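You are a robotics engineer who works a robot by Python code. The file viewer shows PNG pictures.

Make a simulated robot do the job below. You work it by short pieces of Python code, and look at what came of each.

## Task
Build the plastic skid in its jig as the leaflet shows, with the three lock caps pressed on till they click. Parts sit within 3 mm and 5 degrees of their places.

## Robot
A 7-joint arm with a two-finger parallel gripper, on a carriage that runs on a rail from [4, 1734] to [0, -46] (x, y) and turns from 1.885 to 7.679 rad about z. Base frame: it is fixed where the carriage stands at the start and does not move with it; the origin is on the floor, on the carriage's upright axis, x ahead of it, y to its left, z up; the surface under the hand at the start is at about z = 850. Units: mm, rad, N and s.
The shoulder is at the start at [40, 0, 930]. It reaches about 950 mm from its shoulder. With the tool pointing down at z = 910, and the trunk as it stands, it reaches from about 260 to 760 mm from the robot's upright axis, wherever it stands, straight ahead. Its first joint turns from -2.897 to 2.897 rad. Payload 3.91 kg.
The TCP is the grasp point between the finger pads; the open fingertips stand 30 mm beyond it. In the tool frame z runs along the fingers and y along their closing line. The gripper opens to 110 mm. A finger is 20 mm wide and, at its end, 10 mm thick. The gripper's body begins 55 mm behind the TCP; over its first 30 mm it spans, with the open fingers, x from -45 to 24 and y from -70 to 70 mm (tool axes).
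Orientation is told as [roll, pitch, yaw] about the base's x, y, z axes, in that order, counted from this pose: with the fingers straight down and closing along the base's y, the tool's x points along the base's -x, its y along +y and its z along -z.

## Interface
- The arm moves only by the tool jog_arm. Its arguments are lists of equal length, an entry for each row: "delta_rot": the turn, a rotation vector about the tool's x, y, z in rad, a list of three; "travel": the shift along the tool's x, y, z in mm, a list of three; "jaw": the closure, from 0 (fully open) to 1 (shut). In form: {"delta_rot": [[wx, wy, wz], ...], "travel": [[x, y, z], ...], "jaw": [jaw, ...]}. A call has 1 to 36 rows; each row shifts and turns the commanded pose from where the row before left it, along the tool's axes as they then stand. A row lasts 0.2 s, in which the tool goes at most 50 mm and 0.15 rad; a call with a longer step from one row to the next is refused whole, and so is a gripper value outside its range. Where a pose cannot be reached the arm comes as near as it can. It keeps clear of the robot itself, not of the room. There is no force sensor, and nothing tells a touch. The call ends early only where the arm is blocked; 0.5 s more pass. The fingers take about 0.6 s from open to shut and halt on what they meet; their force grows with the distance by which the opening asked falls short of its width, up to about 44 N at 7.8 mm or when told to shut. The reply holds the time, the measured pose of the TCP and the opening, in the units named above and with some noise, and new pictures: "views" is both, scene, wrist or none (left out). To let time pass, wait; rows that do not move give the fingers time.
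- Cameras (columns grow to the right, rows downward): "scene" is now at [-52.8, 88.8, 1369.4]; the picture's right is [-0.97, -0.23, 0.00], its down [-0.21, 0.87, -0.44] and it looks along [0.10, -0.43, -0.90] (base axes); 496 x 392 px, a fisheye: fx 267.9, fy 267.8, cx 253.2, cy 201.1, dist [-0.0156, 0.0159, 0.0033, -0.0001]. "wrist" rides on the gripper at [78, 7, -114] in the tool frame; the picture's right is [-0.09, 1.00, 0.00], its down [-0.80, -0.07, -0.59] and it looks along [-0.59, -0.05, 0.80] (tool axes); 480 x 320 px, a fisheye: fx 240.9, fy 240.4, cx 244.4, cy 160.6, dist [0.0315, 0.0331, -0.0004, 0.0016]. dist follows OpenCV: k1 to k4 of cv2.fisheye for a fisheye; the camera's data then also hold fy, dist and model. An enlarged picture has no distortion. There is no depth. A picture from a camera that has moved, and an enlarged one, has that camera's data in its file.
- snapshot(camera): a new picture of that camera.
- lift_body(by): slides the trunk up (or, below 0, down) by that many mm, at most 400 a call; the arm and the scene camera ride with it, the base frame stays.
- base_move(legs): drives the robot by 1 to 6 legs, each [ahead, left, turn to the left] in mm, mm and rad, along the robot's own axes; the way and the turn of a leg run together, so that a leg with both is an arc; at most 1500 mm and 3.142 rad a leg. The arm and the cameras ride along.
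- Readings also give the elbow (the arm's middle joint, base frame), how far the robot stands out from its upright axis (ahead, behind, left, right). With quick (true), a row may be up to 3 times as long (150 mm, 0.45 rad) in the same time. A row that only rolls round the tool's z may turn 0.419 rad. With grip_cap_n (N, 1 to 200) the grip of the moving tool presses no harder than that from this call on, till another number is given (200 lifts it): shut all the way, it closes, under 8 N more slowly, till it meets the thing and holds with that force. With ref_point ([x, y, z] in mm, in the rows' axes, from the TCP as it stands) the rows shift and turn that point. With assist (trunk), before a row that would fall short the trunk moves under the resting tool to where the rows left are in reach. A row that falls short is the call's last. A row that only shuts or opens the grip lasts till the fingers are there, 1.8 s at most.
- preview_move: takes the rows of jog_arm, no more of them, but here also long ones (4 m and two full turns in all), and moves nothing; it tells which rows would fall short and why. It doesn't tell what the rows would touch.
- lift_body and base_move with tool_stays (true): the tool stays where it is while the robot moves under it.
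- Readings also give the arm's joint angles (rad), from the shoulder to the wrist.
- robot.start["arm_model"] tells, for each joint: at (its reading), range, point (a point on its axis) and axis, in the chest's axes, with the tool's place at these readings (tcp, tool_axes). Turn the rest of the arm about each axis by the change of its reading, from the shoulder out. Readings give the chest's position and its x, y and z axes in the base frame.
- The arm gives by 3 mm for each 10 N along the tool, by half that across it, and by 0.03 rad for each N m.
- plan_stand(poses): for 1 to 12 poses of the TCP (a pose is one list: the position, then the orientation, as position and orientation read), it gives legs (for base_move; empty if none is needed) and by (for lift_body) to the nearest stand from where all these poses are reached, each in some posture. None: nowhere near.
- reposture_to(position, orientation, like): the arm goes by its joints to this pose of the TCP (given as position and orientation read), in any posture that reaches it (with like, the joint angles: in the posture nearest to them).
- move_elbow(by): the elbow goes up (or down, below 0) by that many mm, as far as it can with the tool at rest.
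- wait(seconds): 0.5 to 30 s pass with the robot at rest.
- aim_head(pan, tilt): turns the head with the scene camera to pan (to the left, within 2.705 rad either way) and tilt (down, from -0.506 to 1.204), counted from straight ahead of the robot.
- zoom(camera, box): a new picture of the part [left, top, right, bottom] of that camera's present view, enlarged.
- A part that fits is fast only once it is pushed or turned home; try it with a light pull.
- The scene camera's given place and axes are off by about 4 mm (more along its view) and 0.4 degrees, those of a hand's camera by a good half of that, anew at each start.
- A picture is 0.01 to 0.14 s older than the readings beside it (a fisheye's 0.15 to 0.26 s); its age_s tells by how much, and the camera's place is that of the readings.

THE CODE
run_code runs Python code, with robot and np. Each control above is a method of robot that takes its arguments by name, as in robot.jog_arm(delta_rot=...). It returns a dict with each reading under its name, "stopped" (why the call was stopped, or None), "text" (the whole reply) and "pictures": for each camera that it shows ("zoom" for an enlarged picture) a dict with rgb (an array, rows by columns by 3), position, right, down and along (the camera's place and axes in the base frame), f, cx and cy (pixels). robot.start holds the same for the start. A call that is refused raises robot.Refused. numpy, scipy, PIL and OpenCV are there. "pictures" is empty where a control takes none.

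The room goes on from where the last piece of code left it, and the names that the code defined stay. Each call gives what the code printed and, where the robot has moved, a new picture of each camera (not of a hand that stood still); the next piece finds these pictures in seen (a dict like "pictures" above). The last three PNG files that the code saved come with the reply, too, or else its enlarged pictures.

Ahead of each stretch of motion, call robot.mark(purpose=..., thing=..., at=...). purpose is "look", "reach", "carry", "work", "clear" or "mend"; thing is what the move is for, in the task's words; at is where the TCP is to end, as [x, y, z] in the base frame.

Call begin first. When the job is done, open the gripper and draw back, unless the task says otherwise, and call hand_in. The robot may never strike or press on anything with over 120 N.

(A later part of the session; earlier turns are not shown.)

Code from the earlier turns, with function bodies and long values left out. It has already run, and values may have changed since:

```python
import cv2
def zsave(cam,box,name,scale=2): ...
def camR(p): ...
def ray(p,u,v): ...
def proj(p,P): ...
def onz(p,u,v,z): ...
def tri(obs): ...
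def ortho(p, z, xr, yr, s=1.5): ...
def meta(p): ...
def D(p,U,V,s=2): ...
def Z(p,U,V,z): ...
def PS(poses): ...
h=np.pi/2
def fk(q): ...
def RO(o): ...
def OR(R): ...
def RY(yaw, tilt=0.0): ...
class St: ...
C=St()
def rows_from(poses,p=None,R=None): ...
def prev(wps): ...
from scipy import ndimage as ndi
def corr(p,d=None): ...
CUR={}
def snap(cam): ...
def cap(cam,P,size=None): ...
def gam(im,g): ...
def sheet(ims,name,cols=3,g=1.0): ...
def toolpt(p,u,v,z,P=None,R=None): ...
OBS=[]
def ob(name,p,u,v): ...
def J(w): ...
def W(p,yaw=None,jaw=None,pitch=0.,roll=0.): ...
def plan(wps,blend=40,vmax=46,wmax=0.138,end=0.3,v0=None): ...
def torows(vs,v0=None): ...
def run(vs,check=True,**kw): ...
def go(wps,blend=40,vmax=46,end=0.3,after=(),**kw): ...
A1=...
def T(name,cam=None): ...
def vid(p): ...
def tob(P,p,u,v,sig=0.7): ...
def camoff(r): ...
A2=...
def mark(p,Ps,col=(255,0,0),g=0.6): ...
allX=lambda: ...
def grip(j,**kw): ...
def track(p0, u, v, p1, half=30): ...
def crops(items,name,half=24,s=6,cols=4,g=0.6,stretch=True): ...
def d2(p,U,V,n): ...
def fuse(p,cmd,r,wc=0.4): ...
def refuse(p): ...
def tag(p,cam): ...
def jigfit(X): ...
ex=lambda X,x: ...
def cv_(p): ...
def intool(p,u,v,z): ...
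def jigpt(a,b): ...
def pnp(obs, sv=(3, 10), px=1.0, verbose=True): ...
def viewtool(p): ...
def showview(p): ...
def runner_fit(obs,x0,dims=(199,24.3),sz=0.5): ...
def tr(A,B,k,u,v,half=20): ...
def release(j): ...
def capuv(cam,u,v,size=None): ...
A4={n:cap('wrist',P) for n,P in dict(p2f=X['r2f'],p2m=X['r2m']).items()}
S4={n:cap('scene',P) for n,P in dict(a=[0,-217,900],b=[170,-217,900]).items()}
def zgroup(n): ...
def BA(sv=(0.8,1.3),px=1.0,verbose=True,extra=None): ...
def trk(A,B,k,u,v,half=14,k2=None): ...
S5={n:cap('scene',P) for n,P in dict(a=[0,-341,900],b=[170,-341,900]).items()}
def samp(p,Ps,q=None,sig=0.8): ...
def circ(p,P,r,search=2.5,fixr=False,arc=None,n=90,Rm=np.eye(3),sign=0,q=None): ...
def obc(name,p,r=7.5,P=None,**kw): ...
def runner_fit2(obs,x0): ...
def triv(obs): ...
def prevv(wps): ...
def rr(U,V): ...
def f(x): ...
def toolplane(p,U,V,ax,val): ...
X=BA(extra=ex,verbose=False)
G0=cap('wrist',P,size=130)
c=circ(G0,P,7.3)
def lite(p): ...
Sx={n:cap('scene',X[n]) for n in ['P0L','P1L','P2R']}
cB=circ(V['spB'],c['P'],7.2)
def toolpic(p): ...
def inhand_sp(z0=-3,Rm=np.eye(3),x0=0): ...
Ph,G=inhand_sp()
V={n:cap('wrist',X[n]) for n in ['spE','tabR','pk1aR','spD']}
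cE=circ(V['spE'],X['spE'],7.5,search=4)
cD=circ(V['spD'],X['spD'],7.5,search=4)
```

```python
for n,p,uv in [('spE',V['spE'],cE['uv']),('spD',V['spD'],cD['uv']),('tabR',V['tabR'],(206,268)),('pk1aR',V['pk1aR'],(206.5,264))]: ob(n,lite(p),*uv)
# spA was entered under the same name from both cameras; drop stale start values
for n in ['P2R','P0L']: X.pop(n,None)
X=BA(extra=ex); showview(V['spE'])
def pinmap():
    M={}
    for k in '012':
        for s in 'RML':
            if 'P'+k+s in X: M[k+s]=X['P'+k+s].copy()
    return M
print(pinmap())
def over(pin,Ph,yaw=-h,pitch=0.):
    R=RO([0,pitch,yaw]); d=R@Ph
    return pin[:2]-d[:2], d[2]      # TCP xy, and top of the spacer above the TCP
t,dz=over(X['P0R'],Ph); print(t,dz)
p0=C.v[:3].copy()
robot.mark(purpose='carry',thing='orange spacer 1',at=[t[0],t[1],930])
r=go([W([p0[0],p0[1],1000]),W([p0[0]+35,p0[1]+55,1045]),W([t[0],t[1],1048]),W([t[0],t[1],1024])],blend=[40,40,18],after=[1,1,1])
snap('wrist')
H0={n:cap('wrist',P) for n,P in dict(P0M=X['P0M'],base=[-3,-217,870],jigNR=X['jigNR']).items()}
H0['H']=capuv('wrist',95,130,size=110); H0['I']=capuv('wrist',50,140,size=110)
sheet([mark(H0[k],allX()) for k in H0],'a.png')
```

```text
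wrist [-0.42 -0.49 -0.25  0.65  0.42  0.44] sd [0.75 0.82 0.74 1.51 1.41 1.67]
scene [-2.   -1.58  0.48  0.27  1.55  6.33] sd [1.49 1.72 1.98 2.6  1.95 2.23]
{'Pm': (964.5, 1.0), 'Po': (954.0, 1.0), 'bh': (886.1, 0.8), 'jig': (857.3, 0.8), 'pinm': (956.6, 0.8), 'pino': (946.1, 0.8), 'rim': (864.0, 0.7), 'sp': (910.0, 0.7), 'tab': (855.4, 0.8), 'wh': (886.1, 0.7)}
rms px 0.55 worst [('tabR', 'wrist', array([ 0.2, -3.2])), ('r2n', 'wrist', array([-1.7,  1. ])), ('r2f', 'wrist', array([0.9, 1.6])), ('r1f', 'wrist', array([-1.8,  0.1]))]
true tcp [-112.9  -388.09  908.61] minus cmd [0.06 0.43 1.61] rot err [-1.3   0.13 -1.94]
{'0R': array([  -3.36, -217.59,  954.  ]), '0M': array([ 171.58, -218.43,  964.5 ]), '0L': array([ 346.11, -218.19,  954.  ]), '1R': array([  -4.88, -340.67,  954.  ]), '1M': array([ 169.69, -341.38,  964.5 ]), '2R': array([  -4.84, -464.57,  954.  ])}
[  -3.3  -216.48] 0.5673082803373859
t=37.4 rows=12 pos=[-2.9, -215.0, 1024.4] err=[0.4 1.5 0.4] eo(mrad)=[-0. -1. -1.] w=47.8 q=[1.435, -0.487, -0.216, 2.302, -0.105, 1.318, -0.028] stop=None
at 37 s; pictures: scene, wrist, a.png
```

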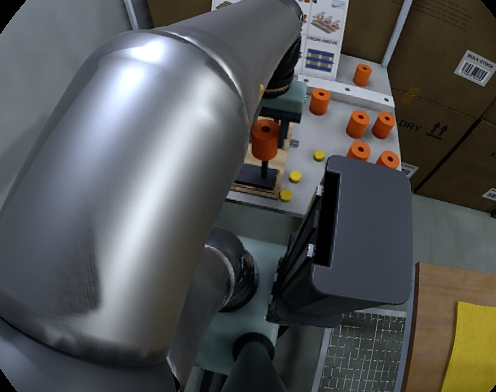

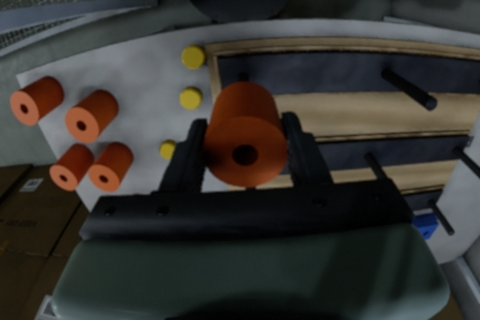

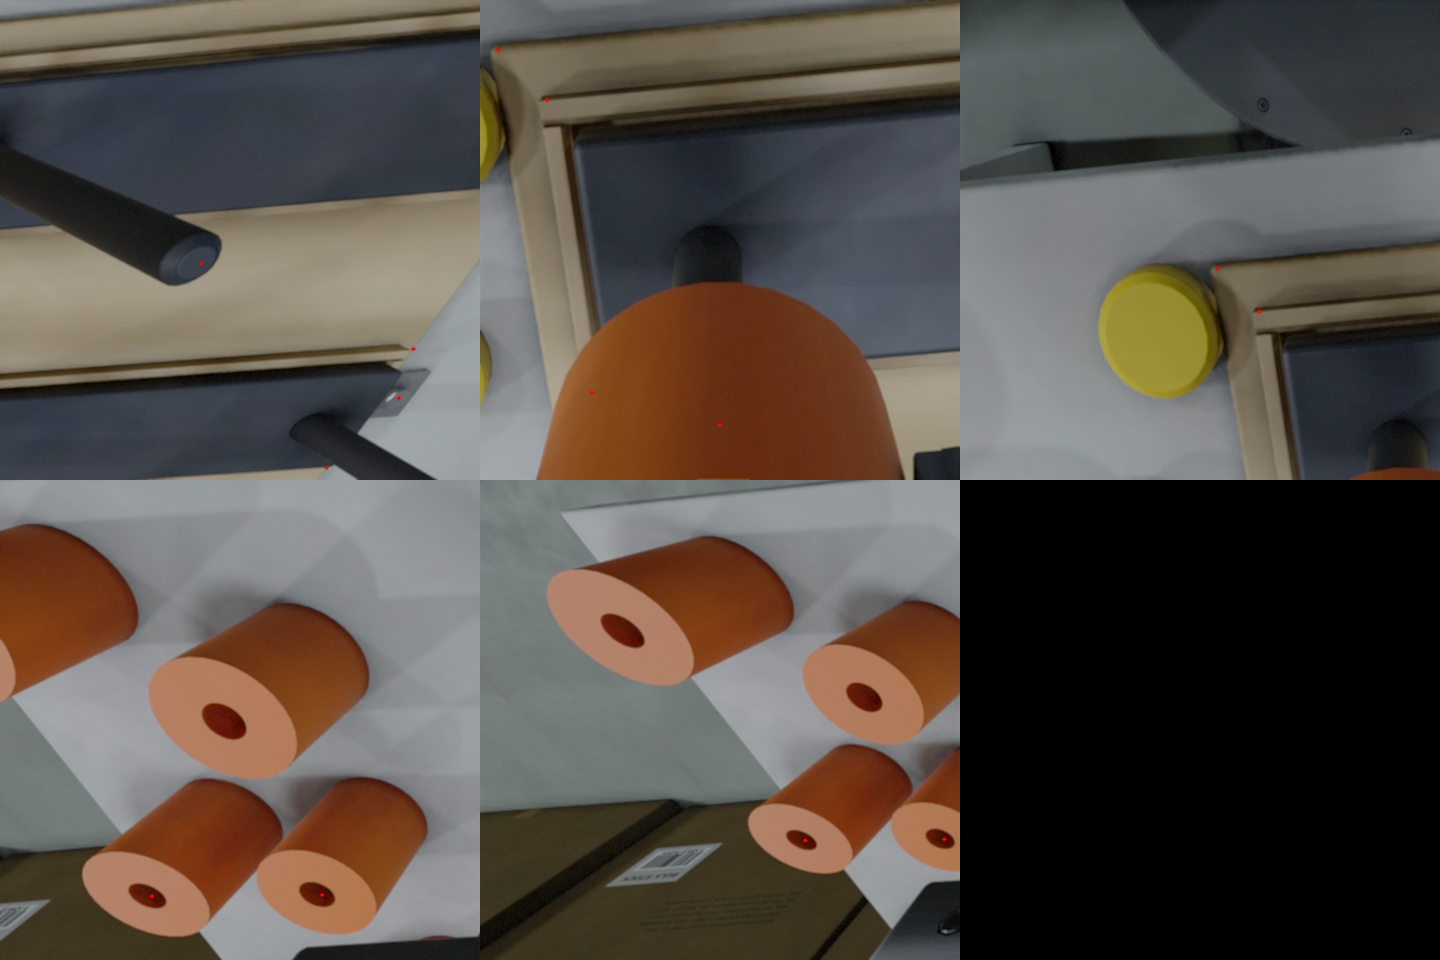

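```python
for n,P in dict(P1M=X['P1M'],P1L=[344,-342,954],P2L=[344,-466,954],P2M=[169.5,-465,964.5]).items(): H0[n]=cap('wrist',P)
def tipguess(p,P): return tuple(proj(corr(p),P)[0])
it=[(H0['P0M'],197,262,'P0M'),(H0['P1M'],*tipguess(H0['P1M'],X['P1M']),'P1M'),(H0['P1L'],*tipguess(H0['P1L'],[344,-342,954]),'P1L'),(H0['P2L'],*tipguess(H0['P2L'],[344,-466,954]),'P2L'),(H0['base'],62,100,'pk0bR'),(H0['base'],10,50,'jigNR'),(H0['P0M'],410,349,'pk1b'),(H0['P0M'],395,398,'tabL')]
crops(it,'a.png',g=0.5)
for n,k,uv in [('spH','H',(224,241)),('spI','I',(142,151)),('spE','H',(317,414)),('spF','H',(147,416))]:
    c=circ(H0[k],onz(cv_(H0[k]),*uv,910),7.5); print(n,c); ob(n,lite(H0[k]),*c['uv'])
snap('scene'); Sh=cap('scene',[-3,-217,960]); sheet([mark(Sh,allX())],'b.png')
```

```text
spH {'P': array([-204.78, -234.51,  910.  ]), 'r': np.float64(7.118118814385259), 'rms': np.float64(0.12200671147545111), 'frac': np.float64(0.8666666666666667), 'uv': array([223.89, 241.22])}
spI {'P': array([-288.45, -195.82,  910.  ]), 'r': np.float64(7.089617842045488), 'rms': np.float64(0.13351026809136537), 'frac': np.float64(0.8), 'uv': array([142.37, 150.55])}
spE {'P': array([-210.99, -319.29,  910.  ]), 'r': np.float64(7.011540267557069), 'rms': np.float64(0.12838046376649667), 'frac': np.float64(0.7666666666666667), 'uv': array([316.66, 414.18])}
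spF {'P': array([-286.54, -313.23,  910.  ]), 'r': np.float64(6.962980111066081), 'rms': np.float64(0.12682376404511092), 'frac': np.float64(0.7), 'uv': array([146.84, 415.63])}
at 37 s; pictures: a.png, b.png
```

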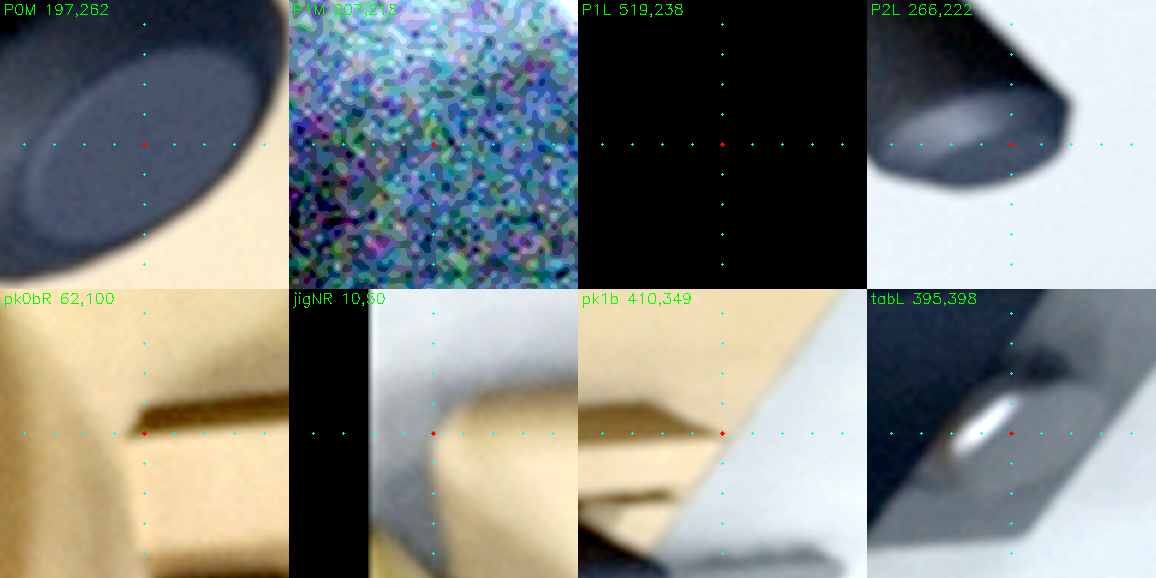

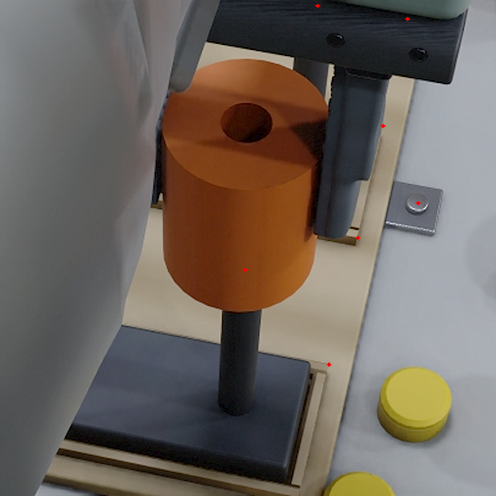

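```python
for n,k,u,v in [('P0M','P0M',196.5,262.7),('P2L','P2L',263.5,223.3),('pk0bR','base',59.5,100.5),('jigNR','base',9.5,47),('pk1b','P0M',409.7,349),('tabL','P0M',398,398.5)]: ob(n,lite(H0[k]),u,v)
X=BA(extra=ex); showview(H0['H']); print(pinmap())
Pt,Rt=viewtool(H0['H']); Ph2,G=inhand_sp()
print('top',Pt+Rt@Ph2,'bottom',Pt+Rt@(Ph2+[0,0,60]),'pin',X['P0R'])
c=circ(Sh,Pt+Rt@Ph2,7.5); print('scene',c)
print(X['spH'],X['spI'])
```

```text
wrist [-0.25 -0.46 -0.25  0.72  0.53 -0.04] sd [0.74 0.78 0.69 1.41 1.33 1.62]
scene [-1.59 -1.2   0.24  0.54  1.53  5.81] sd [1.42 1.41 1.7  2.06 1.88 2.13]
{'Pm': (964.5, 0.8), 'Po': (954.0, 1.0), 'bh': (886.0, 0.7), 'jig': (857.1, 0.7), 'pinm': (956.6, 0.8), 'pino': (946.1, 0.7), 'rim': (863.9, 0.7), 'sp': (909.9, 0.6), 'tab': (855.4, 0.7), 'wh': (886.1, 0.7)}
rms px 0.55 worst [('tabR', 'wrist', array([ 0. , -3.2])), ('r2n', 'wrist', array([-1.7,  1. ])), ('r1f', 'wrist', array([-1.8,  0.2])), ('r2f', 'wrist', array([0.9, 1.6]))]
true tcp [  -2.25 -216.28 1023.99] minus cmd [ 1.05  0.2  -0.01] rot err [-0.36 -0.72 -2.13]
{'0R': array([  -3.73, -217.47,  954.  ]), '0M': array([ 171.2 , -218.09,  964.55]), '0L': array([ 345.77, -217.85,  954.  ]), '1R': array([  -5.22, -340.61,  954.  ]), '1M': array([ 169.4 , -341.16,  964.55]), '2R': array([  -5.11, -464.61,  954.  ]), '2L': array([ 344.09, -466.62,  954.  ])}
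in hand top [-0.76  0.18 -1.08] [-0.84  0.1  -1.08] hole r 7.55 frac 1.0 0.81
top [  -2.16 -217.11 1025.08] bottom [  -2.11 -217.13  965.08] pin [  -3.73 -217.47  954.  ]
scene {'P': array([  -1.32, -217.02, 1025.08]), 'r': np.float64(7.4985242302790756), 'rms': np.float64(0.08468079622663488), 'frac': np.float64(0.9888888888888889), 'uv': array([246.02, 122.27])}
[-203.46 -234.84  909.92] [-287.1  -196.27  909.92]
at 37 s; pictures: 272_zoom.png
```

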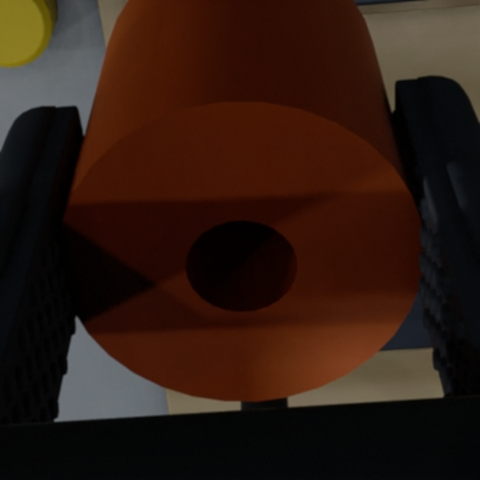

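```python
def insert(dx,dy,total,gap=11,hold=1):
    # sideways correction first, slow over the tip, then on down and gently to the seat
    v=C.v.copy(); v[0]+=dx; v[1]+=dy; z0=v[2]
    ds=[gap*0.4,gap*0.85,gap+4,gap+12]; rest=total-ds[-1]-4
    n=max(1,int(np.ceil(rest/24))); w=np.minimum(1,np.minimum(0.7+0.3*np.arange(n),0.6+0.4*np.arange(n)[::-1])); ds+=list(ds[-1]+np.cumsum(w)/w.sum()*rest)+[total]
    vs=[]
    for d in ds+[total]*hold: u=v.copy(); u[2]=z0-d; vs.append(u)
    return run(vs)
r=insert(-1.9,-0.4,95.0)
```

```text
t=39.3 rows=9 pos=[-5.2, -215.9, 928.9] err=[ 0.   1.  -0.1] eo(mrad)=[-2. -1. -1.] w=47.8 q=[1.421, -0.393, -0.276, 2.513, -0.122, 1.009, -0.037] stop=None
at 39 s; pictures: scene, wrist
```

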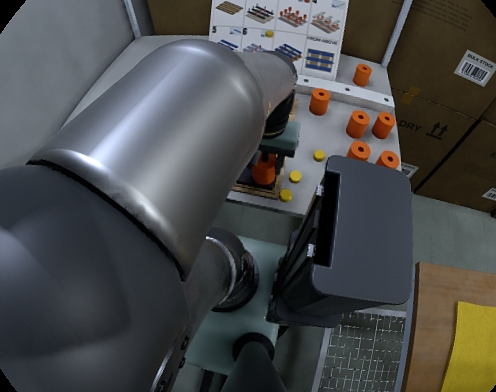

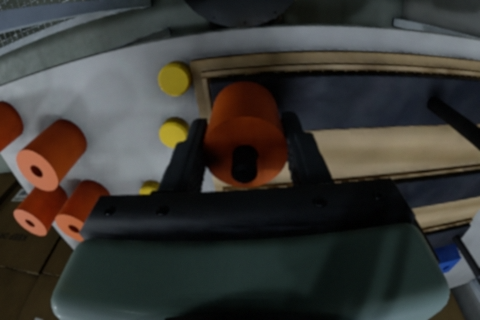

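```python
from scipy.optimize import minimize
def grads(p):
    if '_g' not in p:
        im=cv2.GaussianBlur(np.sqrt(p['rgb'].astype('f')+4),(0,0),1.0)
        p['_g']=(cv2.Sobel(im,cv2.CV_32F,1,0,ksize=3)/8,cv2.Sobel(im,cv2.CV_32F,0,1,ksize=3)/8)
    return p['_g']
def lite(p): return {a:b for a,b in p.items() if a not in('_s','rgb','_g')}
def escore(p,q,Ps,Ts,w=None):
    uv=proj(q,Ps); t=proj(q,Ps+0.05*Ts)-uv; t/=np.linalg.norm(t,axis=1)[:,None]; gx,gy=grads(p)
    mx=uv[:,0].astype('f')[None]; my=uv[:,1].astype('f')[None]
    H,Wd=gx.shape[:2]; ok=(uv[:,0]>2)&(uv[:,0]<Wd-3)&(uv[:,1]>2)&(uv[:,1]<H-3)
    a=np.stack([ndi.map_coordinates(gx[...,k],[uv[:,1],uv[:,0]],order=1,mode='nearest') for k in range(3)],1); b=np.stack([ndi.map_coordinates(gy[...,k],[uv[:,1],uv[:,0]],order=1,mode='nearest') for k in range(3)],1)
    s=np.sqrt(np.linalg.norm(-a*t[:,1:]+b*t[:,:1],axis=1))*ok
    return s if w is None else (s*w).sum()/w.sum()
RP,RT,CH=7.0,4.6,2.4
def pinmodel(P,o,L=18):
    d=(o-P)[:2]; D_=np.linalg.norm(d); a0=np.arctan2(d[1],d[0]); da=np.arccos(min(RP/D_,1))
    Ps=[];Ts=[];w=[]
    for s in (1,-1):
        a=a0+s*da
        for z in np.linspace(CH+1,L,14): Ps.append([RP*np.cos(a),RP*np.sin(a),-z]); Ts.append([0,0,1]); w.append(1)
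    for a in np.linspace(0,2*np.pi,40,endpoint=False): Ps.append([RT*np.cos(a),RT*np.sin(a),0]); Ts.append([-np.sin(a),np.cos(a),0]); w.append(1)
    el=np.arctan2(o[2]-P[2],D_)
    for a in np.linspace(-np.pi,np.pi,40,endpoint=False):
        if np.cos(a)*np.cos(el)+np.sin(el)>0.03: Ps.append([RP*np.cos(a0+a),RP*np.sin(a0+a),-CH]); Ts.append([-np.sin(a0+a),np.cos(a0+a),0]); w.append(0.8)
    return np.array(Ps,float),np.array(Ts,float),np.array(w,float)
def findpin(p,P,rng=4,q=None,L=18):
    q=q or cv_(p); P=np.array(P,float); Ps,Ts,w=pinmodel(P,q['position'],L)
    f=lambda d:-escore(p,q,Ps+P+[d[0],d[1],0],Ts,w)
    g=np.arange(-rng,rng+.01,0.3); S=np.array([[f((a,b)) for b in g] for a in g]); i,j=np.unravel_index(S.argmin(),S.shape)
    s=minimize(f,[g[i],g[j]],method='Nelder-Mead',options=dict(xatol=0.01,fatol=1e-5,initial_simplex=np.array([[g[i],g[j]],[g[i]+.15,g[j]],[g[i],g[j]+.15]])))
    Q=P+[s.x[0],s.x[1],0]
    return dict(P=Q,uv=proj(q,Q)[0],score=-s.fun,ratio=s.fun/np.median(S),pts=Ps+Q)
def crop_over(p,c,half=70,q=None):
    u,v=c['uv']; s=240/(2*half); M=np.array([[1/s,0,u-half],[0,1/s,v-half]])
    im=gam(cv2.warpAffine(p['rgb'],M,(240,240),flags=cv2.INTER_CUBIC|cv2.WARP_INVERSE_MAP),0.5).copy()
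    for a,b in proj(q or cv_(p),c['pts']): cv2.circle(im,(int(round((a-u+half)*s)),int(round((b-v+half)*s))),0,(0,255,0),-1)
    return im
ims=[]
for p,n in [(H0['P0M'],'P0M'),(H0['P2L'],'P2L'),(Sx['P0L'],'P0L'),(Sx['P2R'],'P2R'),(Sx['P2R'],'P1R'),(S5['b'],'P1M'),(S4['a'],'P0R'),(S4['b'],'P0M'),(A1['p1m'],'r1m'),(A2['p1f'],'r1f')]:
    c=findpin(p,X[n]); print(n,c['P']-X[n],c['uv'],round(c['score'],2),round(c['ratio'],2)); ims.append(crop_over(p,c,half=40 if p['cam']=='scene' else 70))
sheet(ims,'a.png',cols=5)
```

```text
P0M [0.14 0.03 0.  ] [197.21 262.65] 1.1 2.95
P2L [ 0.5  -0.67  0.  ] [263.8  224.03] 1.24 2.21
P0L [ 0.24 -0.29  0.  ] [283.34 275.51] 1.49 2.56
P2R [-0.05 -0.63  0.  ] [228.5  275.02] 1.15 2.05
P1R [0.02 0.18 0.  ] [183.66 448.67] 1.14 2.03
P1M [ 0.68 -1.37  0.  ] [241.48 153.51] 1.3 2.34
P0R [ 0.1  -0.33  0.  ] [260.91 163.13] 1.36 2.81
P0M [ 0.46 -0.39  0.  ] [220.19 150.13] 1.35 2.69
r1m [-0.05 -0.05  0.  ] [238.36 320.05] 0.79 2.56
r1f [ 0.46 -0.17  0.  ] [134.46 243.32] 1.1 4.0
at 39 s; pictures: a.png
```

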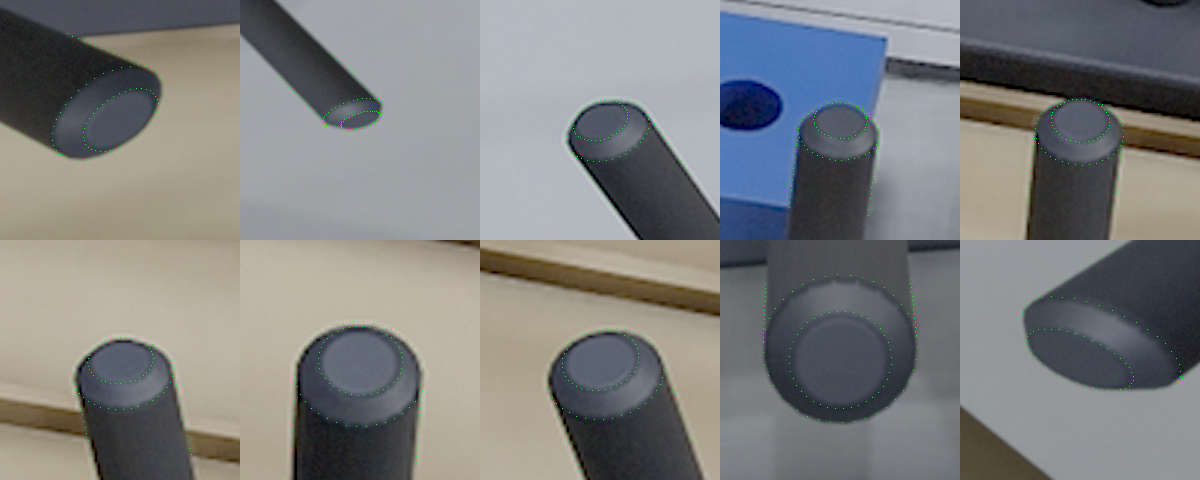

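```python
OBS[:]=[o for o in OBS if not (o[0][0]=='P' and len(o[0])==3)]
for p,n in [(H0['P0M'],'P0M'),(H0['P2L'],'P2L'),(Sx['P0L'],'P0L'),(Sx['P2R'],'P2R'),(Sx['P2R'],'P1R'),(S5['b'],'P1M'),(S4['a'],'P0R'),(S4['b'],'P0M')]:
    ob(n,lite(p),*findpin(p,X[n])['uv'])
def rigid(X):
    res=[];pit=[]
    for k in '012':
        a,m,b=[X.get('P'+k+s) for s in 'RML']
        if a is not None and m is not None and b is not None: res+=list((a[:2]+b[:2]-2*m[:2])/0.15); pit.append(np.linalg.norm(b[:2]-a[:2])/2)
        elif a is not None and m is not None: pit.append(np.linalg.norm(m[:2]-a[:2]))
        elif a is not None and b is not None: pit.append(np.linalg.norm(b[:2]-a[:2])/2)
    pit.append(np.linalg.norm(X['r1f'][:2]-X['r1n'][:2])/2)
    return res+list((np.array(pit)-np.mean(pit))/0.08)
ex=lambda X,x: np.r_[jigfit(X)[1]/0.12,rigid(X)]
def remap(verbose=False):
    global X,PIN
    X=BA(extra=ex,verbose=verbose); PIN={n:X[n].copy() for n in X if n[0]=='P' and len(n)==3}
    zo=PIN['P0R'][2]; zm=PIN['P0M'][2]
    if 'P1L' not in PIN: PIN['P1L']=np.r_[2*PIN['P1M'][:2]-PIN['P1R'][:2],zo]
    if 'P2M' not in PIN: PIN['P2M']=np.r_[(PIN['P2L'][:2]+PIN['P2R'][:2])/2,zm]
remap(True); print(PIN)
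LEFT=set('ACDEFGHI')
def clearance(n,yaw,opening=66):
    c=X['sp'+n][:2]; R=RO([0,0,yaw])[:2,:2]; best=99
    for m in LEFT-{n}:
        d=R.T@(X['sp'+m][:2]-c)
        best=min(best,np.hypot(max(abs(d[0])-10,0),max(abs(d[1])-(opening/2+17),0) if abs(d[1])>opening/2 else opening/2-abs(d[1]))-25)
    return best
for n in sorted(LEFT): print(n,X['sp'+n],[(a,round(clearance(n,np.radians(a)))) for a in (-135,-120,-105,-90,-75,-60)])
```

```text
wrist [-0.22 -0.49 -0.18  0.85  0.47 -0.08] sd [0.74 0.77 0.65 1.39 1.32 1.61]
scene [-1.58 -0.74  0.82  1.32  1.64  5.62] sd [1.41 1.33 1.54 2.01 1.78 2.09]
{'Pm': (964.8, 0.6), 'Po': (954.0, 0.7), 'bh': (885.9, 0.7), 'jig': (857.1, 0.7), 'pinm': (956.5, 0.7), 'pino': (946.0, 0.6), 'rim': (863.8, 0.6), 'sp': (909.8, 0.6), 'tab': (855.3, 0.6), 'wh': (886.0, 0.6)}
rms px 0.55 worst [('tabR', 'wrist', array([ 0.1, -3.2])), ('r2n', 'wrist', array([-1.6,  1. ])), ('r1f', 'wrist', array([-1.9,  0.2])), ('r2f', 'wrist', array([0.9, 1.6]))]
{'P0L': array([ 345.84, -218.32,  953.97]), 'P0M': array([ 171.11, -217.98,  964.76]), 'P0R': array([  -3.63, -217.63,  953.97]), 'P1M': array([ 169.59, -341.62,  964.76]), 'P1R': array([  -5.14, -340.69,  953.97]), 'P2L': array([ 344.39, -467.09,  953.97]), 'P2R': array([  -5.06, -465.64,  953.97]), 'P1L': array([ 344.32, -342.54,  953.97]), 'P2M': array([ 169.66, -466.36,  964.76])}
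A [-103.15 -484.1   909.84] [(-135, 46), (-120, 46), (-105, 45), (-90, 48), (-75, 57), (-60, 68)]
C [-211.1  -429.05  909.84] [(-135, 35), (-120, 23), (-105, 11), (-90, 4), (-75, 5), (-60, 4)]
D [-287.67 -451.48  909.84] [(-135, 35), (-120, 23), (-105, 11), (-90, 4), (-75, 5), (-60, 4)]
E [-209.42 -319.69  909.84] [(-135, 15), (-120, 4), (-105, 0), (-90, 1), (-75, 1), (-60, 10)]
F [-285.06 -313.59  909.84] [(-135, 15), (-120, 4), (-105, 0), (-90, 1), (-75, 1), (-60, 10)]
G [-235.12 -670.44  909.84] [(-135, 99), (-120, 99), (-105, 99), (-90, 99), (-75, 99), (-60, 99)]
H [-203.44 -234.85  909.84] [(-135, 17), (-120, 17), (-105, 16), (-90, 19), (-75, 28), (-60, 35)]
I [-287.1  -196.28  909.84] [(-135, 17), (-120, 17), (-105, 16), (-90, 19), (-75, 28), (-60, 40)]
at 39 s; pictures: none, as the robot has not moved
```

```python
NSP=[1]
def fetch(n,yaw=-h,z=907.5,zt=1022):
    P=X['sp'+n]; p0=C.v[:3].copy()
    robot.mark(purpose='clear',thing=f'orange spacer {NSP[0]}',at=[p0[0],p0[1],zt]); 
    wps=[W([p0[0],p0[1],zt],pitch=C.v[4]),W([P[0],P[1],zt-4],yaw=yaw),W([P[0],P[1],z])]
    vs=plan(wps,blend=[30,40],v0=np.r_[C.v[:6],J(66)]); t=robot.preview_move(**torows(vs))['text']; assert 'every row' in t,t
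    release(J(66)); NSP[0]+=1
    robot.mark(purpose='reach',thing=f'orange spacer {NSP[0]}',at=[P[0],P[1],z])
    go(wps,blend=[30,40],after=[J(66),1.0],check=False); LEFT.discard(n)
    return inhand_sp()
def carry(pn,Ph,yaw=-h):
    pin=PIN[pn]; t,dz=over(pin,Ph,yaw); p0=C.v[:3].copy(); zh=pin[2]+11+60-dz
    robot.mark(purpose='carry',thing=f'orange spacer {NSP[0]}',at=[t[0],t[1],930])
    zc=1052
    return go([W([p0[0],p0[1],zc]),W([t[0],t[1],zc+2],yaw=yaw),W([t[0],t[1],zh])],blend=[min(85,abs(p0[0]+40)*0.8),16 if pn[2]=='M' else 22],after=[1,1,1])
MASK=np.array([(97,190),(160,187),(185,105),(203,75),(287,75),(315,105),(350,177),(392,173),(420,215),(455,290),(455,330),(45,330),(48,295),(74,232)],np.float32)
def visible(P,marg=6,mask=None):
    p=CUR['wrist']; u,v=proj(cv_(p),P)[0]
    return 12<u<468 and 10<v<310 and cv2.pointPolygonTest(MASK if mask is None else mask,(float(u),float(v)),True)<-marg
def findbase(p,P,L=22,rng=4):
    q=cv_(p); P=np.array(P,float); d=(q['position']-P)[:2]; a0=np.arctan2(d[1],d[0]); da=np.arccos(RP/np.linalg.norm(d)); Ps=[];Ts=[]
    for s in (1,-1):
        a=a0+s*da
        for z in np.linspace(0,L,10): Ps.append([RP*np.cos(a),RP*np.sin(a),z]); Ts.append([0,0,1])
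    for a in a0+np.linspace(-da,da,30): Ps.append([RP*np.cos(a),RP*np.sin(a),0]); Ts.append([-np.sin(a),np.cos(a),0])
    return fitxy(p,q,P,np.array(Ps,float),np.array(Ts,float),rng)
def fitxy(p,q,P,Ps,Ts,rng):
    w=np.ones(len(Ps)); f=lambda d:-escore(p,q,Ps+P+[d[0],d[1],0],Ts,w)
    g=np.arange(-rng,rng+.01,0.3); S=np.array([[f((a,b)) for b in g] for a in g]); i,j=np.unravel_index(S.argmin(),S.shape)
    s=minimize(f,[g[i],g[j]],method='Nelder-Mead',options=dict(xatol=0.01,fatol=1e-5,initial_simplex=np.array([[g[i],g[j]],[g[i]+.15,g[j]],[g[i],g[j]+.15]])))
    Q=P+[s.x[0],s.x[1],0]; return dict(P=Q,uv=proj(q,Q)[0],score=-s.fun,ratio=s.fun/np.median(S),pts=Ps+Q)
def look_pins(pn=None,mask=None,store=True,L=18,holes=True):
    snap('wrist'); obs=[]; ims=[]
    for n,P in PIN.items():
        if n!=pn and visible(P,mask=mask) and visible(P-[0,0,L],mask=mask) and np.linalg.norm(P-CUR['wrist']['position'])<420:
            p=cap('wrist',P); c=findpin(p,P,L=L); print(n,(c['P']-P)[:2],round(c['ratio'],2),end=' | '); ims.append(crop_over(p,c))
            if c['ratio']>1.7:
                obs.append((p,*c['uv'],P))
                if store: ob(n,lite(p),*c['uv'])
    for n in (['sp'+m for m in LEFT]+['bh_L','bh_R','wh_L'] if holes else []):
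        P=X[n]
        if visible(P,10,mask=mask) and np.linalg.norm(P-CUR['wrist']['position'])<330:
            p=cap('wrist',P); c=circ(p,P,7.3,search=3)
            if c and c['frac']>0.75 and abs(c['r']-7.35)<0.4:
                print(n,(c['P']-P)[:2],end=' | '); obs.append((p,*c['uv'],P))
                if store: ob(n,lite(p),*c['uv'])
    return obs,ims
def aim(pn,Ph,Rm=None):
    obs,ims=look_pins(pn); B=np.r_[PIN[pn][:2],PIN['P0R'][2]-84]
    p=cap('wrist',B); c=findbase(p,B); print('base',(c['P']-B)[:2],round(c['ratio'],2)); ims.append(crop_over(p,c))
    if c['ratio']>1.5: obs.append((p,*c['uv'],B))
    pnp(obs,sv=(1.5,1.5)); Pt,Rt=viewtool(p)
    ax=np.array([0,0,60.]) if Rm is None else Rm[:,2]*60
    bot=Pt+Rt@(Ph+ax); print('bottom',bot,'pin',PIN[pn],'shift',PIN[pn][:2]-bot[:2]); sheet(ims,'a.png',cols=5)
    return (PIN[pn]-bot)[:2],bot[2]
Ph,G=fetch('H')
carry('P0M',Ph)
d,zb=aim('P0M',Ph)
```

```text
t=39.9 rows=1 pos=[-4.4, -214.6, 929.2] err=[0.8 2.3 0.2] eo(mrad)=[-2. -1. -1.] w=66.1 q=[1.421, -0.391, -0.276, 2.515, -0.124, 1.005, -0.037] stop=None
t=43.3 rows=12 pos=[-202.6, -233.5, 904.4] err=[ 0.8  1.3 -3.1] eo(mrad)=[-0. -1. -3.] w=48.3 q=[1.466, -0.007, -0.906, 2.267, -0.005, 0.878, -0.796] stop=None
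in hand top [ 0.08  0.16 -5.2 ] [-0.02  0.15 -5.2 ] hole r 7.59 frac 1.0 0.68
t=46.6 rows=16 pos=[170.7, -214.2, 1030.8] err=[-0.3  3.8  0.2] eo(mrad)=[-1.  1. -3.] w=48.3 q=[1.381, -0.394, 0.257, 2.222, 0.101, 1.304, 0.403] stop=None
P0L [-1.1   0.01] 3.39 | P0R [-0.86  0.39] 2.91 | base [-0.83 -0.02] 2.22
res [ 0.2  0.1  0.3  0.4 -0.4 -0.5]
true tcp [ 171.61 -216.97 1030.94] minus cmd [0.66 0.99 0.38] rot err [-0.07 -0.06 -1.78]
bottom [ 171.77 -216.99  976.13] pin [ 171.11 -217.98  964.76] shift [-0.66 -0.99]
at 47 s; pictures: scene, wrist, a.png
```

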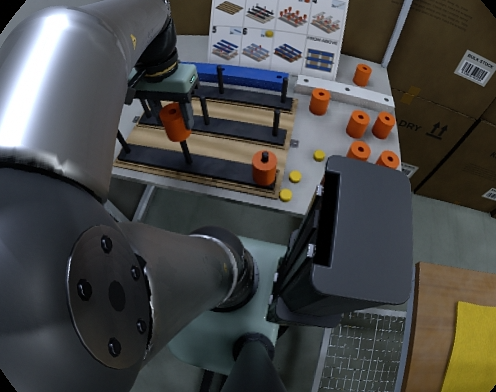

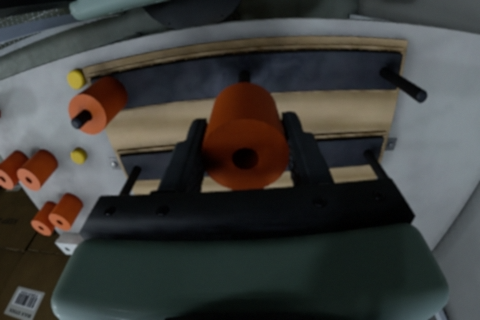

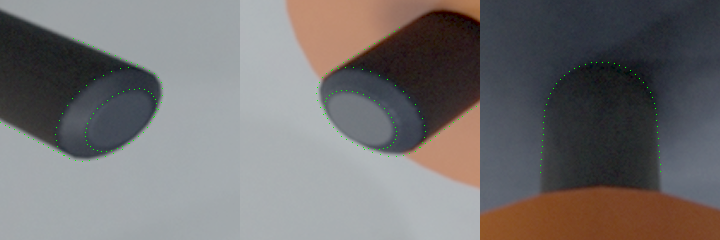

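```python
def seat(d,zb,pn):
    assert np.linalg.norm(d)<4
    r=insert(d[0],d[1],zb-870.2,gap=zb-PIN[pn][2])
    e=np.array(r['position'])-C.v[:3]; assert abs(e[2])<5,e
    return r
seat(d,zb,'P0M'); snap('wrist'); keep=CUR['wrist']['rgb']
Ph,G=fetch('I')
carry('P0L',Ph)
d,zb=aim('P0L',Ph)
sheet([keep,G['rgb']],'b.png')
```

```text
t=48.7 rows=10 pos=[169.3, -217.0, 925.5] err=[-1.   1.9  0.9] eo(mrad)=[-0. -1. -3.] w=48.3 q=[1.354, -0.279, 0.272, 2.449, 0.093, 0.963, 0.428] stop=None
t=49.3 rows=1 pos=[169.9, -218.3, 924.3] err=[-0.4  0.6 -0.3] eo(mrad)=[-0. -1. -3.] w=66.3 q=[1.354, -0.276, 0.271, 2.452, 0.093, 0.958, 0.426] stop=None
t=53.9 rows=18 pos=[-289.7, -194.1, 905.9] err=[-2.6  2.2 -1.6] eo(mrad)=[ 2. -2. -3.] w=48.7 q=[1.677, 0.188, -1.016, 2.133, 0.201, 0.922, -1.236] stop=None
in hand top [-0.64  0.17 -3.62] [-0.74  0.15 -3.62] hole r 7.6 frac 1.0 0.79
t=58.4 rows=22 pos=[343.5, -216.2, 1020.3] err=[-2.2  1.4 -1.1] eo(mrad)=[-0. -2. -3.] w=48.7 q=[1.293, -0.056, 0.648, 1.962, 0.038, 1.223, 0.913] stop=None
P0M [-1.95  0.03] 3.03 | base [ 0.06 -0.3 ] 2.29
res [ 0.4  0.7 -0.4 -0.6]
true tcp [ 344.25 -218.01 1018.87] minus cmd [-1.44 -0.42 -2.48] rot err [ 0.93 -1.57 -1.38]
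bottom [ 344.48 -218.7   962.49] pin [ 345.84 -218.32  953.97] shift [1.35 0.37]
at 58 s; pictures: scene, wrist, a.png, b.png
```

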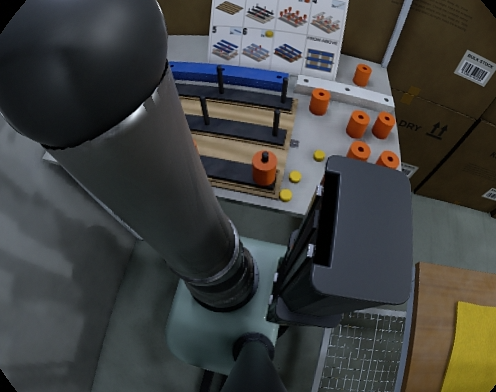

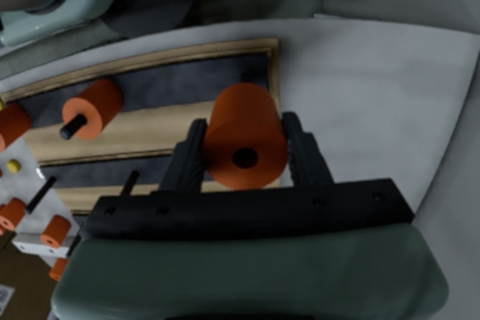

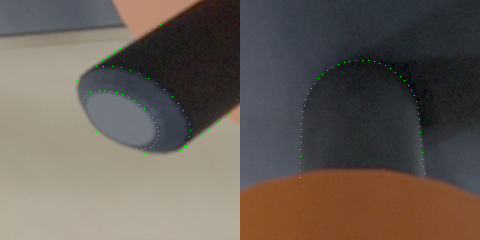

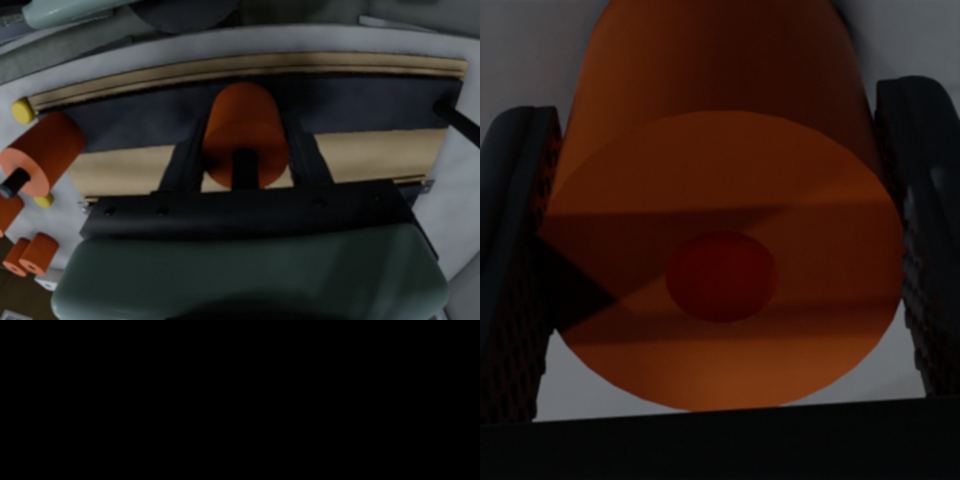

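```python
seat(d,zb,'P0L'); snap('wrist'); keep=CUR['wrist']['rgb']
print(clearance('F',np.radians(-135)))
Ph,G=fetch('F',yaw=np.radians(-135)); keep2=CUR['wrist']['rgb']
carry('P1R',Ph)
d,zb=aim('P1R',Ph)
sheet([keep,keep2],'b.png')
```

```text
t=60.3 rows=9 pos=[345.4, -216.1, 927.5] err=[-1.6  1.1 -1.6] eo(mrad)=[ 2. -1. -3.] w=48.7 q=[1.239, 0.066, 0.648, 2.126, -0.045, 0.962, 1.005] stop=None
14.943685415317994
t=60.9 rows=1 pos=[348.1, -217.3, 926.1] err=[ 1.1 -0.1 -3. ] eo(mrad)=[ 2. -1. -3.] w=66.5 q=[1.239, 0.072, 0.648, 2.126, -0.049, 0.96, 1.007] stop=None
t=66.5 rows=22 pos=[-286.0, -316.5, 906.5] err=[-0.9 -2.9 -1. ] eo(mrad)=[ 1. -2. -1.] w=47.4 q=[1.998, 0.295, -0.442, 1.913, 0.152, 0.969, -0.152] stop=None
in hand top [ 1.26  0.11 -4.31] [ 1.18  0.13 -4.31] hole r 7.52 frac 1.0 0.82
t=69.4 rows=14 pos=[-4.1, -341.8, 1020.3] err=[ 1.2  0.1 -0.4] eo(mrad)=[-1.  2.  3.] w=47.4 q=[1.609, -0.119, -0.082, 2.033, -0.012, 1.225, -0.119] stop=None
P1M [-1.11  0.37] 2.75 | spE [-0.36  0.11] | base [-1.29 -0.14] 2.02
res [-0.6  0.5 -0.8  0.7  1.2 -0.9]
true tcp [  -3.81 -342.59 1021.04] minus cmd [ 1.46 -0.72  0.38] rot err [0.07 2.46 0.59]
bottom [  -3.82 -341.41  965.35] pin [  -5.14 -340.69  953.97] shift [-1.32  0.72]
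at 69 s; pictures: scene, wrist, a.png, b.png
```

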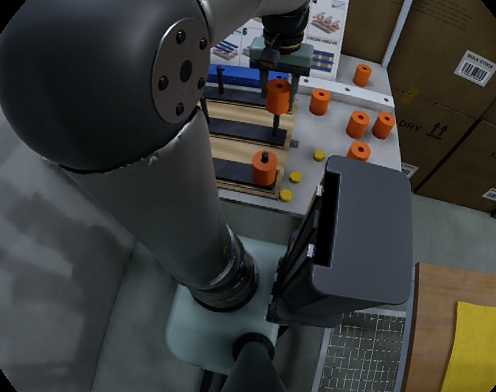

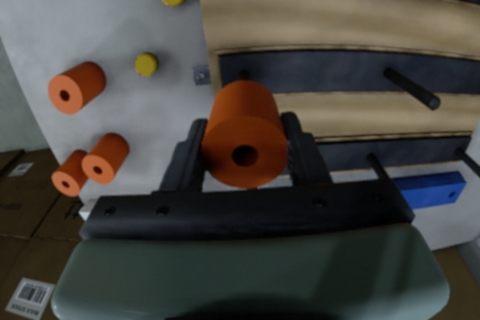

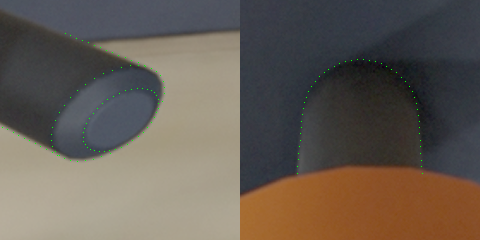

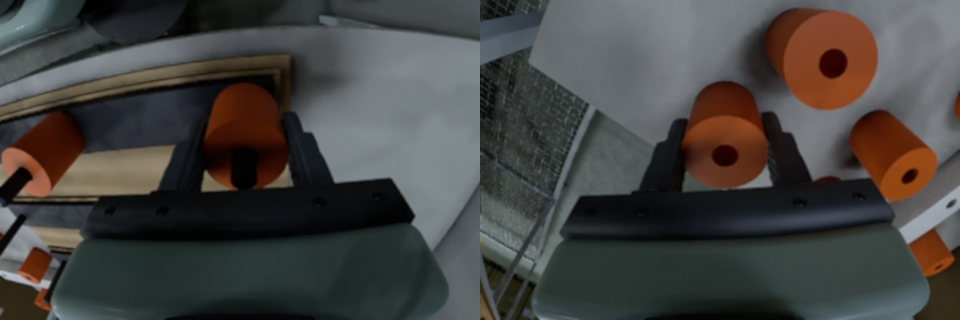

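```python
seat(d,zb,'P1R'); snap('wrist'); keep=CUR['wrist']['rgb']
Ph,G=fetch('E'); keep2=CUR['wrist']['rgb']
carry('P1M',Ph)
d,zb=aim('P1M',Ph)
sheet([keep,keep2],'b.png')
```

```text
t=71.3 rows=9 pos=[-7.2, -341.7, 926.6] err=[-0.6 -0.5  1.1] eo(mrad)=[-3. -0.  3.] w=47.4 q=[1.592, -0.017, -0.115, 2.211, -0.002, 0.946, -0.138] stop=None
t=71.9 rows=1 pos=[-7.4, -341.5, 922.1] err=[-0.8 -0.3 -3.4] eo(mrad)=[-1. -0.  3.] w=66.4 q=[1.592, -0.014, -0.115, 2.224, -0.002, 0.932, -0.138] stop=None
t=75.2 rows=12 pos=[-208.7, -316.9, 904.7] err=[ 0.7  2.8 -2.8] eo(mrad)=[-1. -2.  1.] w=48.8 q=[1.878, 0.166, -0.393, 2.077, 0.082, 0.911, -0.747] stop=None
in hand top [-1.65  0.14 -5.31] [-1.78  0.11 -5.31] hole r 7.61 frac 0.99 0.79
t=78.5 rows=16 pos=[169.2, -340.3, 1028.1] err=[-0.3 -0.5 -2.4] eo(mrad)=[-1. -0.  1.] w=48.8 q=[1.408, -0.075, 0.19, 1.967, 0.016, 1.246, 0.346] stop=None
P1R [-3.1  -1.09] 2.91 | P1L [-0.38  0.21] 3.44 | base [-1.58 -0.4 ] 2.05
res [ 0.  -0.6 -0.1  0.9  0.2 -0.3]
true tcp [ 170.42 -340.46 1027.42] minus cmd [ 0.94 -0.62 -3.03] rot err [-0.71 -0.95 -0.74]
bottom [ 170.59 -342.28  972.73] pin [ 169.59 -341.62  964.76] shift [-0.99  0.66]
at 79 s; pictures: scene, wrist, a.png, b.png
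```

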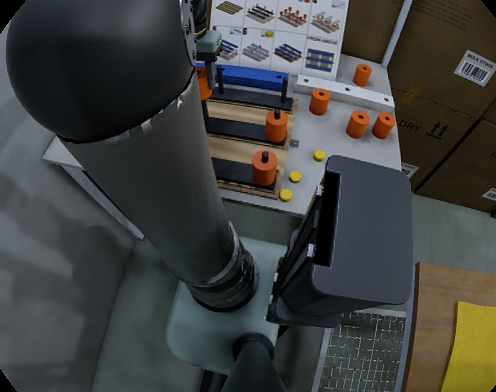

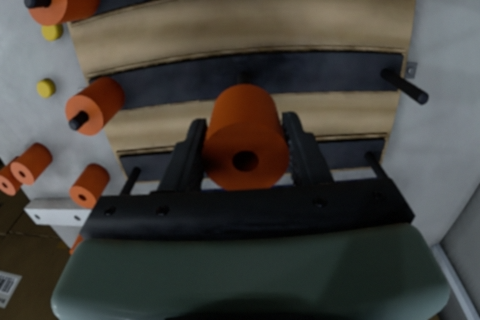

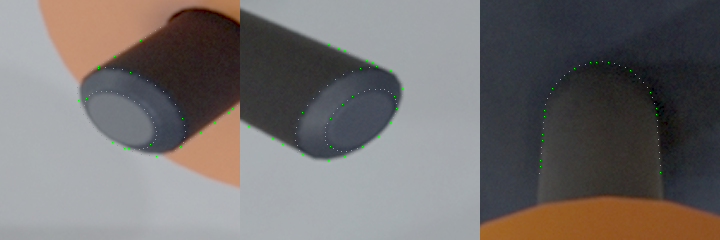

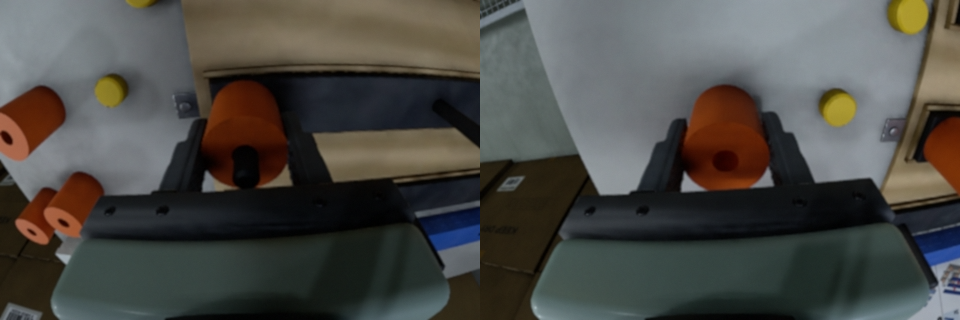

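```python
seat(d,zb,'P1M'); snap('wrist'); keep=CUR['wrist']['rgb']
Ph,G=fetch('D',yaw=np.radians(-118)); keep2=CUR['wrist']['rgb']
carry('P1L',Ph)
d,zb=aim('P1L',Ph)
sheet([keep,keep2],'b.png')
```

```text
t=80.6 rows=10 pos=[168.1, -339.1, 925.7] err=[-0.4  0.1 -2.2] eo(mrad)=[-2. -1.  4.] w=48.8 q=[1.381, 0.021, 0.173, 2.168, -0.002, 0.949, 0.36] stop=None
t=81.2 rows=1 pos=[166.3, -337.5, 925.8] err=[-2.2  1.7 -2.1] eo(mrad)=[-3. -1.  2.] w=65.8 q=[1.382, 0.017, 0.171, 2.171, -0.002, 0.949, 0.358] stop=None
t=85.7 rows=18 pos=[-288.7, -448.3, 904.4] err=[-1.   3.2 -3.1] eo(mrad)=[1. 3. 3.] w=49.3 q=[2.028, 0.524, -0.246, 1.536, 0.136, 1.098, -0.248] stop=None
in hand top [-2.63  0.07 -4.42] [-2.72  0.12 -4.42] hole r 7.55 frac 0.99 0.71
t=90.2 rows=22 pos=[341.9, -340.4, 1018.9] err=[-2.3 -0.6 -1.7] eo(mrad)=[-6.  0. -1.] w=49.3 q=[1.169, 0.176, 0.374, 1.719, -0.072, 1.257, 0.792] stop=None
P1M [-3.21 -0.23] 3.03 | base [-0.57 -0.82] 2.06
res [ 0.5  1.  -0.4 -1. ]
true tcp [ 343.71 -341.1  1017.02] minus cmd [-0.49 -1.28 -3.54] rot err [-2.94  0.74  1.53]
bottom [ 343.8  -343.98  961.44] pin [ 344.32 -342.54  953.97] shift [0.52 1.44]
at 90 s; pictures: scene, wrist, a.png, b.png
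```

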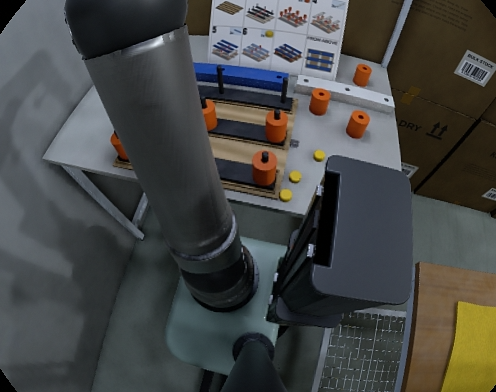

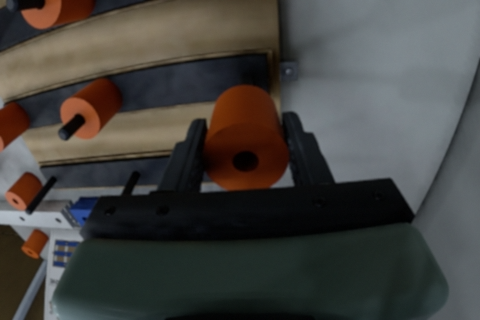

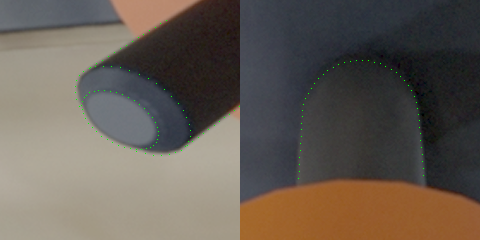

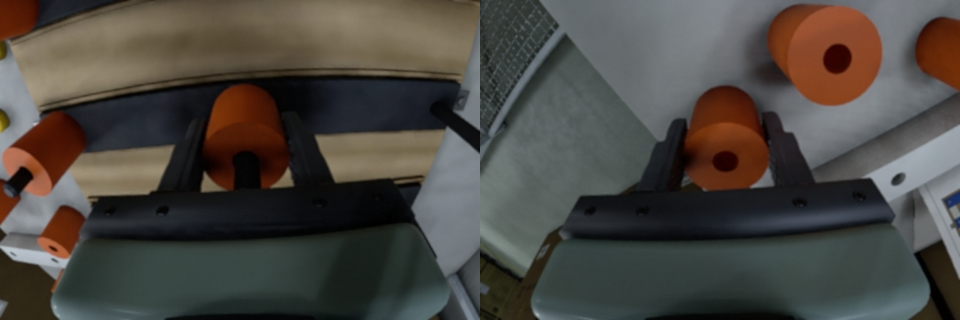

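```python
seat(d,zb,'P1L'); snap('wrist'); keep=CUR['wrist']['rgb']
C.v[2]-=1.8   # the hand has been running about 2 mm lower than my tally
Ph,G=fetch('C'); keep2=CUR['wrist']['rgb']
carry('P2L',Ph)
d,zb=aim('P2L',Ph)
sheet([keep,keep2],'b.png')
```

```text
t=92.2 rows=9 pos=[342.2, -338.4, 927.4] err=[-2.5 -0.  -1.9] eo(mrad)=[-4. -2.  1.] w=49.3 q=[1.136, 0.255, 0.344, 1.885, -0.103, 1.014, 0.82] stop=None
t=92.8 rows=1 pos=[342.3, -340.4, 925.8] err=[-2.4 -2.  -1.7] eo(mrad)=[-4. -2. -1.] w=66.1 q=[1.138, 0.255, 0.342, 1.888, -0.103, 1.011, 0.82] stop=None
t=97.7 rows=20 pos=[-213.1, -427.5, 906.3] err=[-2.   1.6 -1.2] eo(mrad)=[4. 0. 1.] w=47.0 q=[1.939, 0.375, -0.208, 1.765, 0.087, 1.014, -0.611] stop=None
in hand top [-1.79  0.14 -2.93] [-1.87  0.09 -2.93] hole r 7.58 frac 1.0 0.71
t=101.8 rows=20 pos=[344.0, -465.4, 1023.7] err=[-0.3 -0.2  1.7] eo(mrad)=[4. 0. 1.] w=47.0 q=[1.124, 0.442, 0.192, 1.323, -0.082, 1.388, 0.635] stop=None
P2M [-0.28  1.06] 2.45 | base [0.15 0.83] 2.14
res [ 0.2  0.3 -0.2 -0.3]
true tcp [ 343.67 -466.48 1022.62] minus cmd [-0.63 -1.26  0.57] rot err [2.72 0.03 1.8 ]
bottom [ 343.76 -468.2   965.54] pin [ 344.39 -467.09  953.97] shift [0.63 1.11]
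at 102 s; pictures: scene, wrist, a.png, b.png
```

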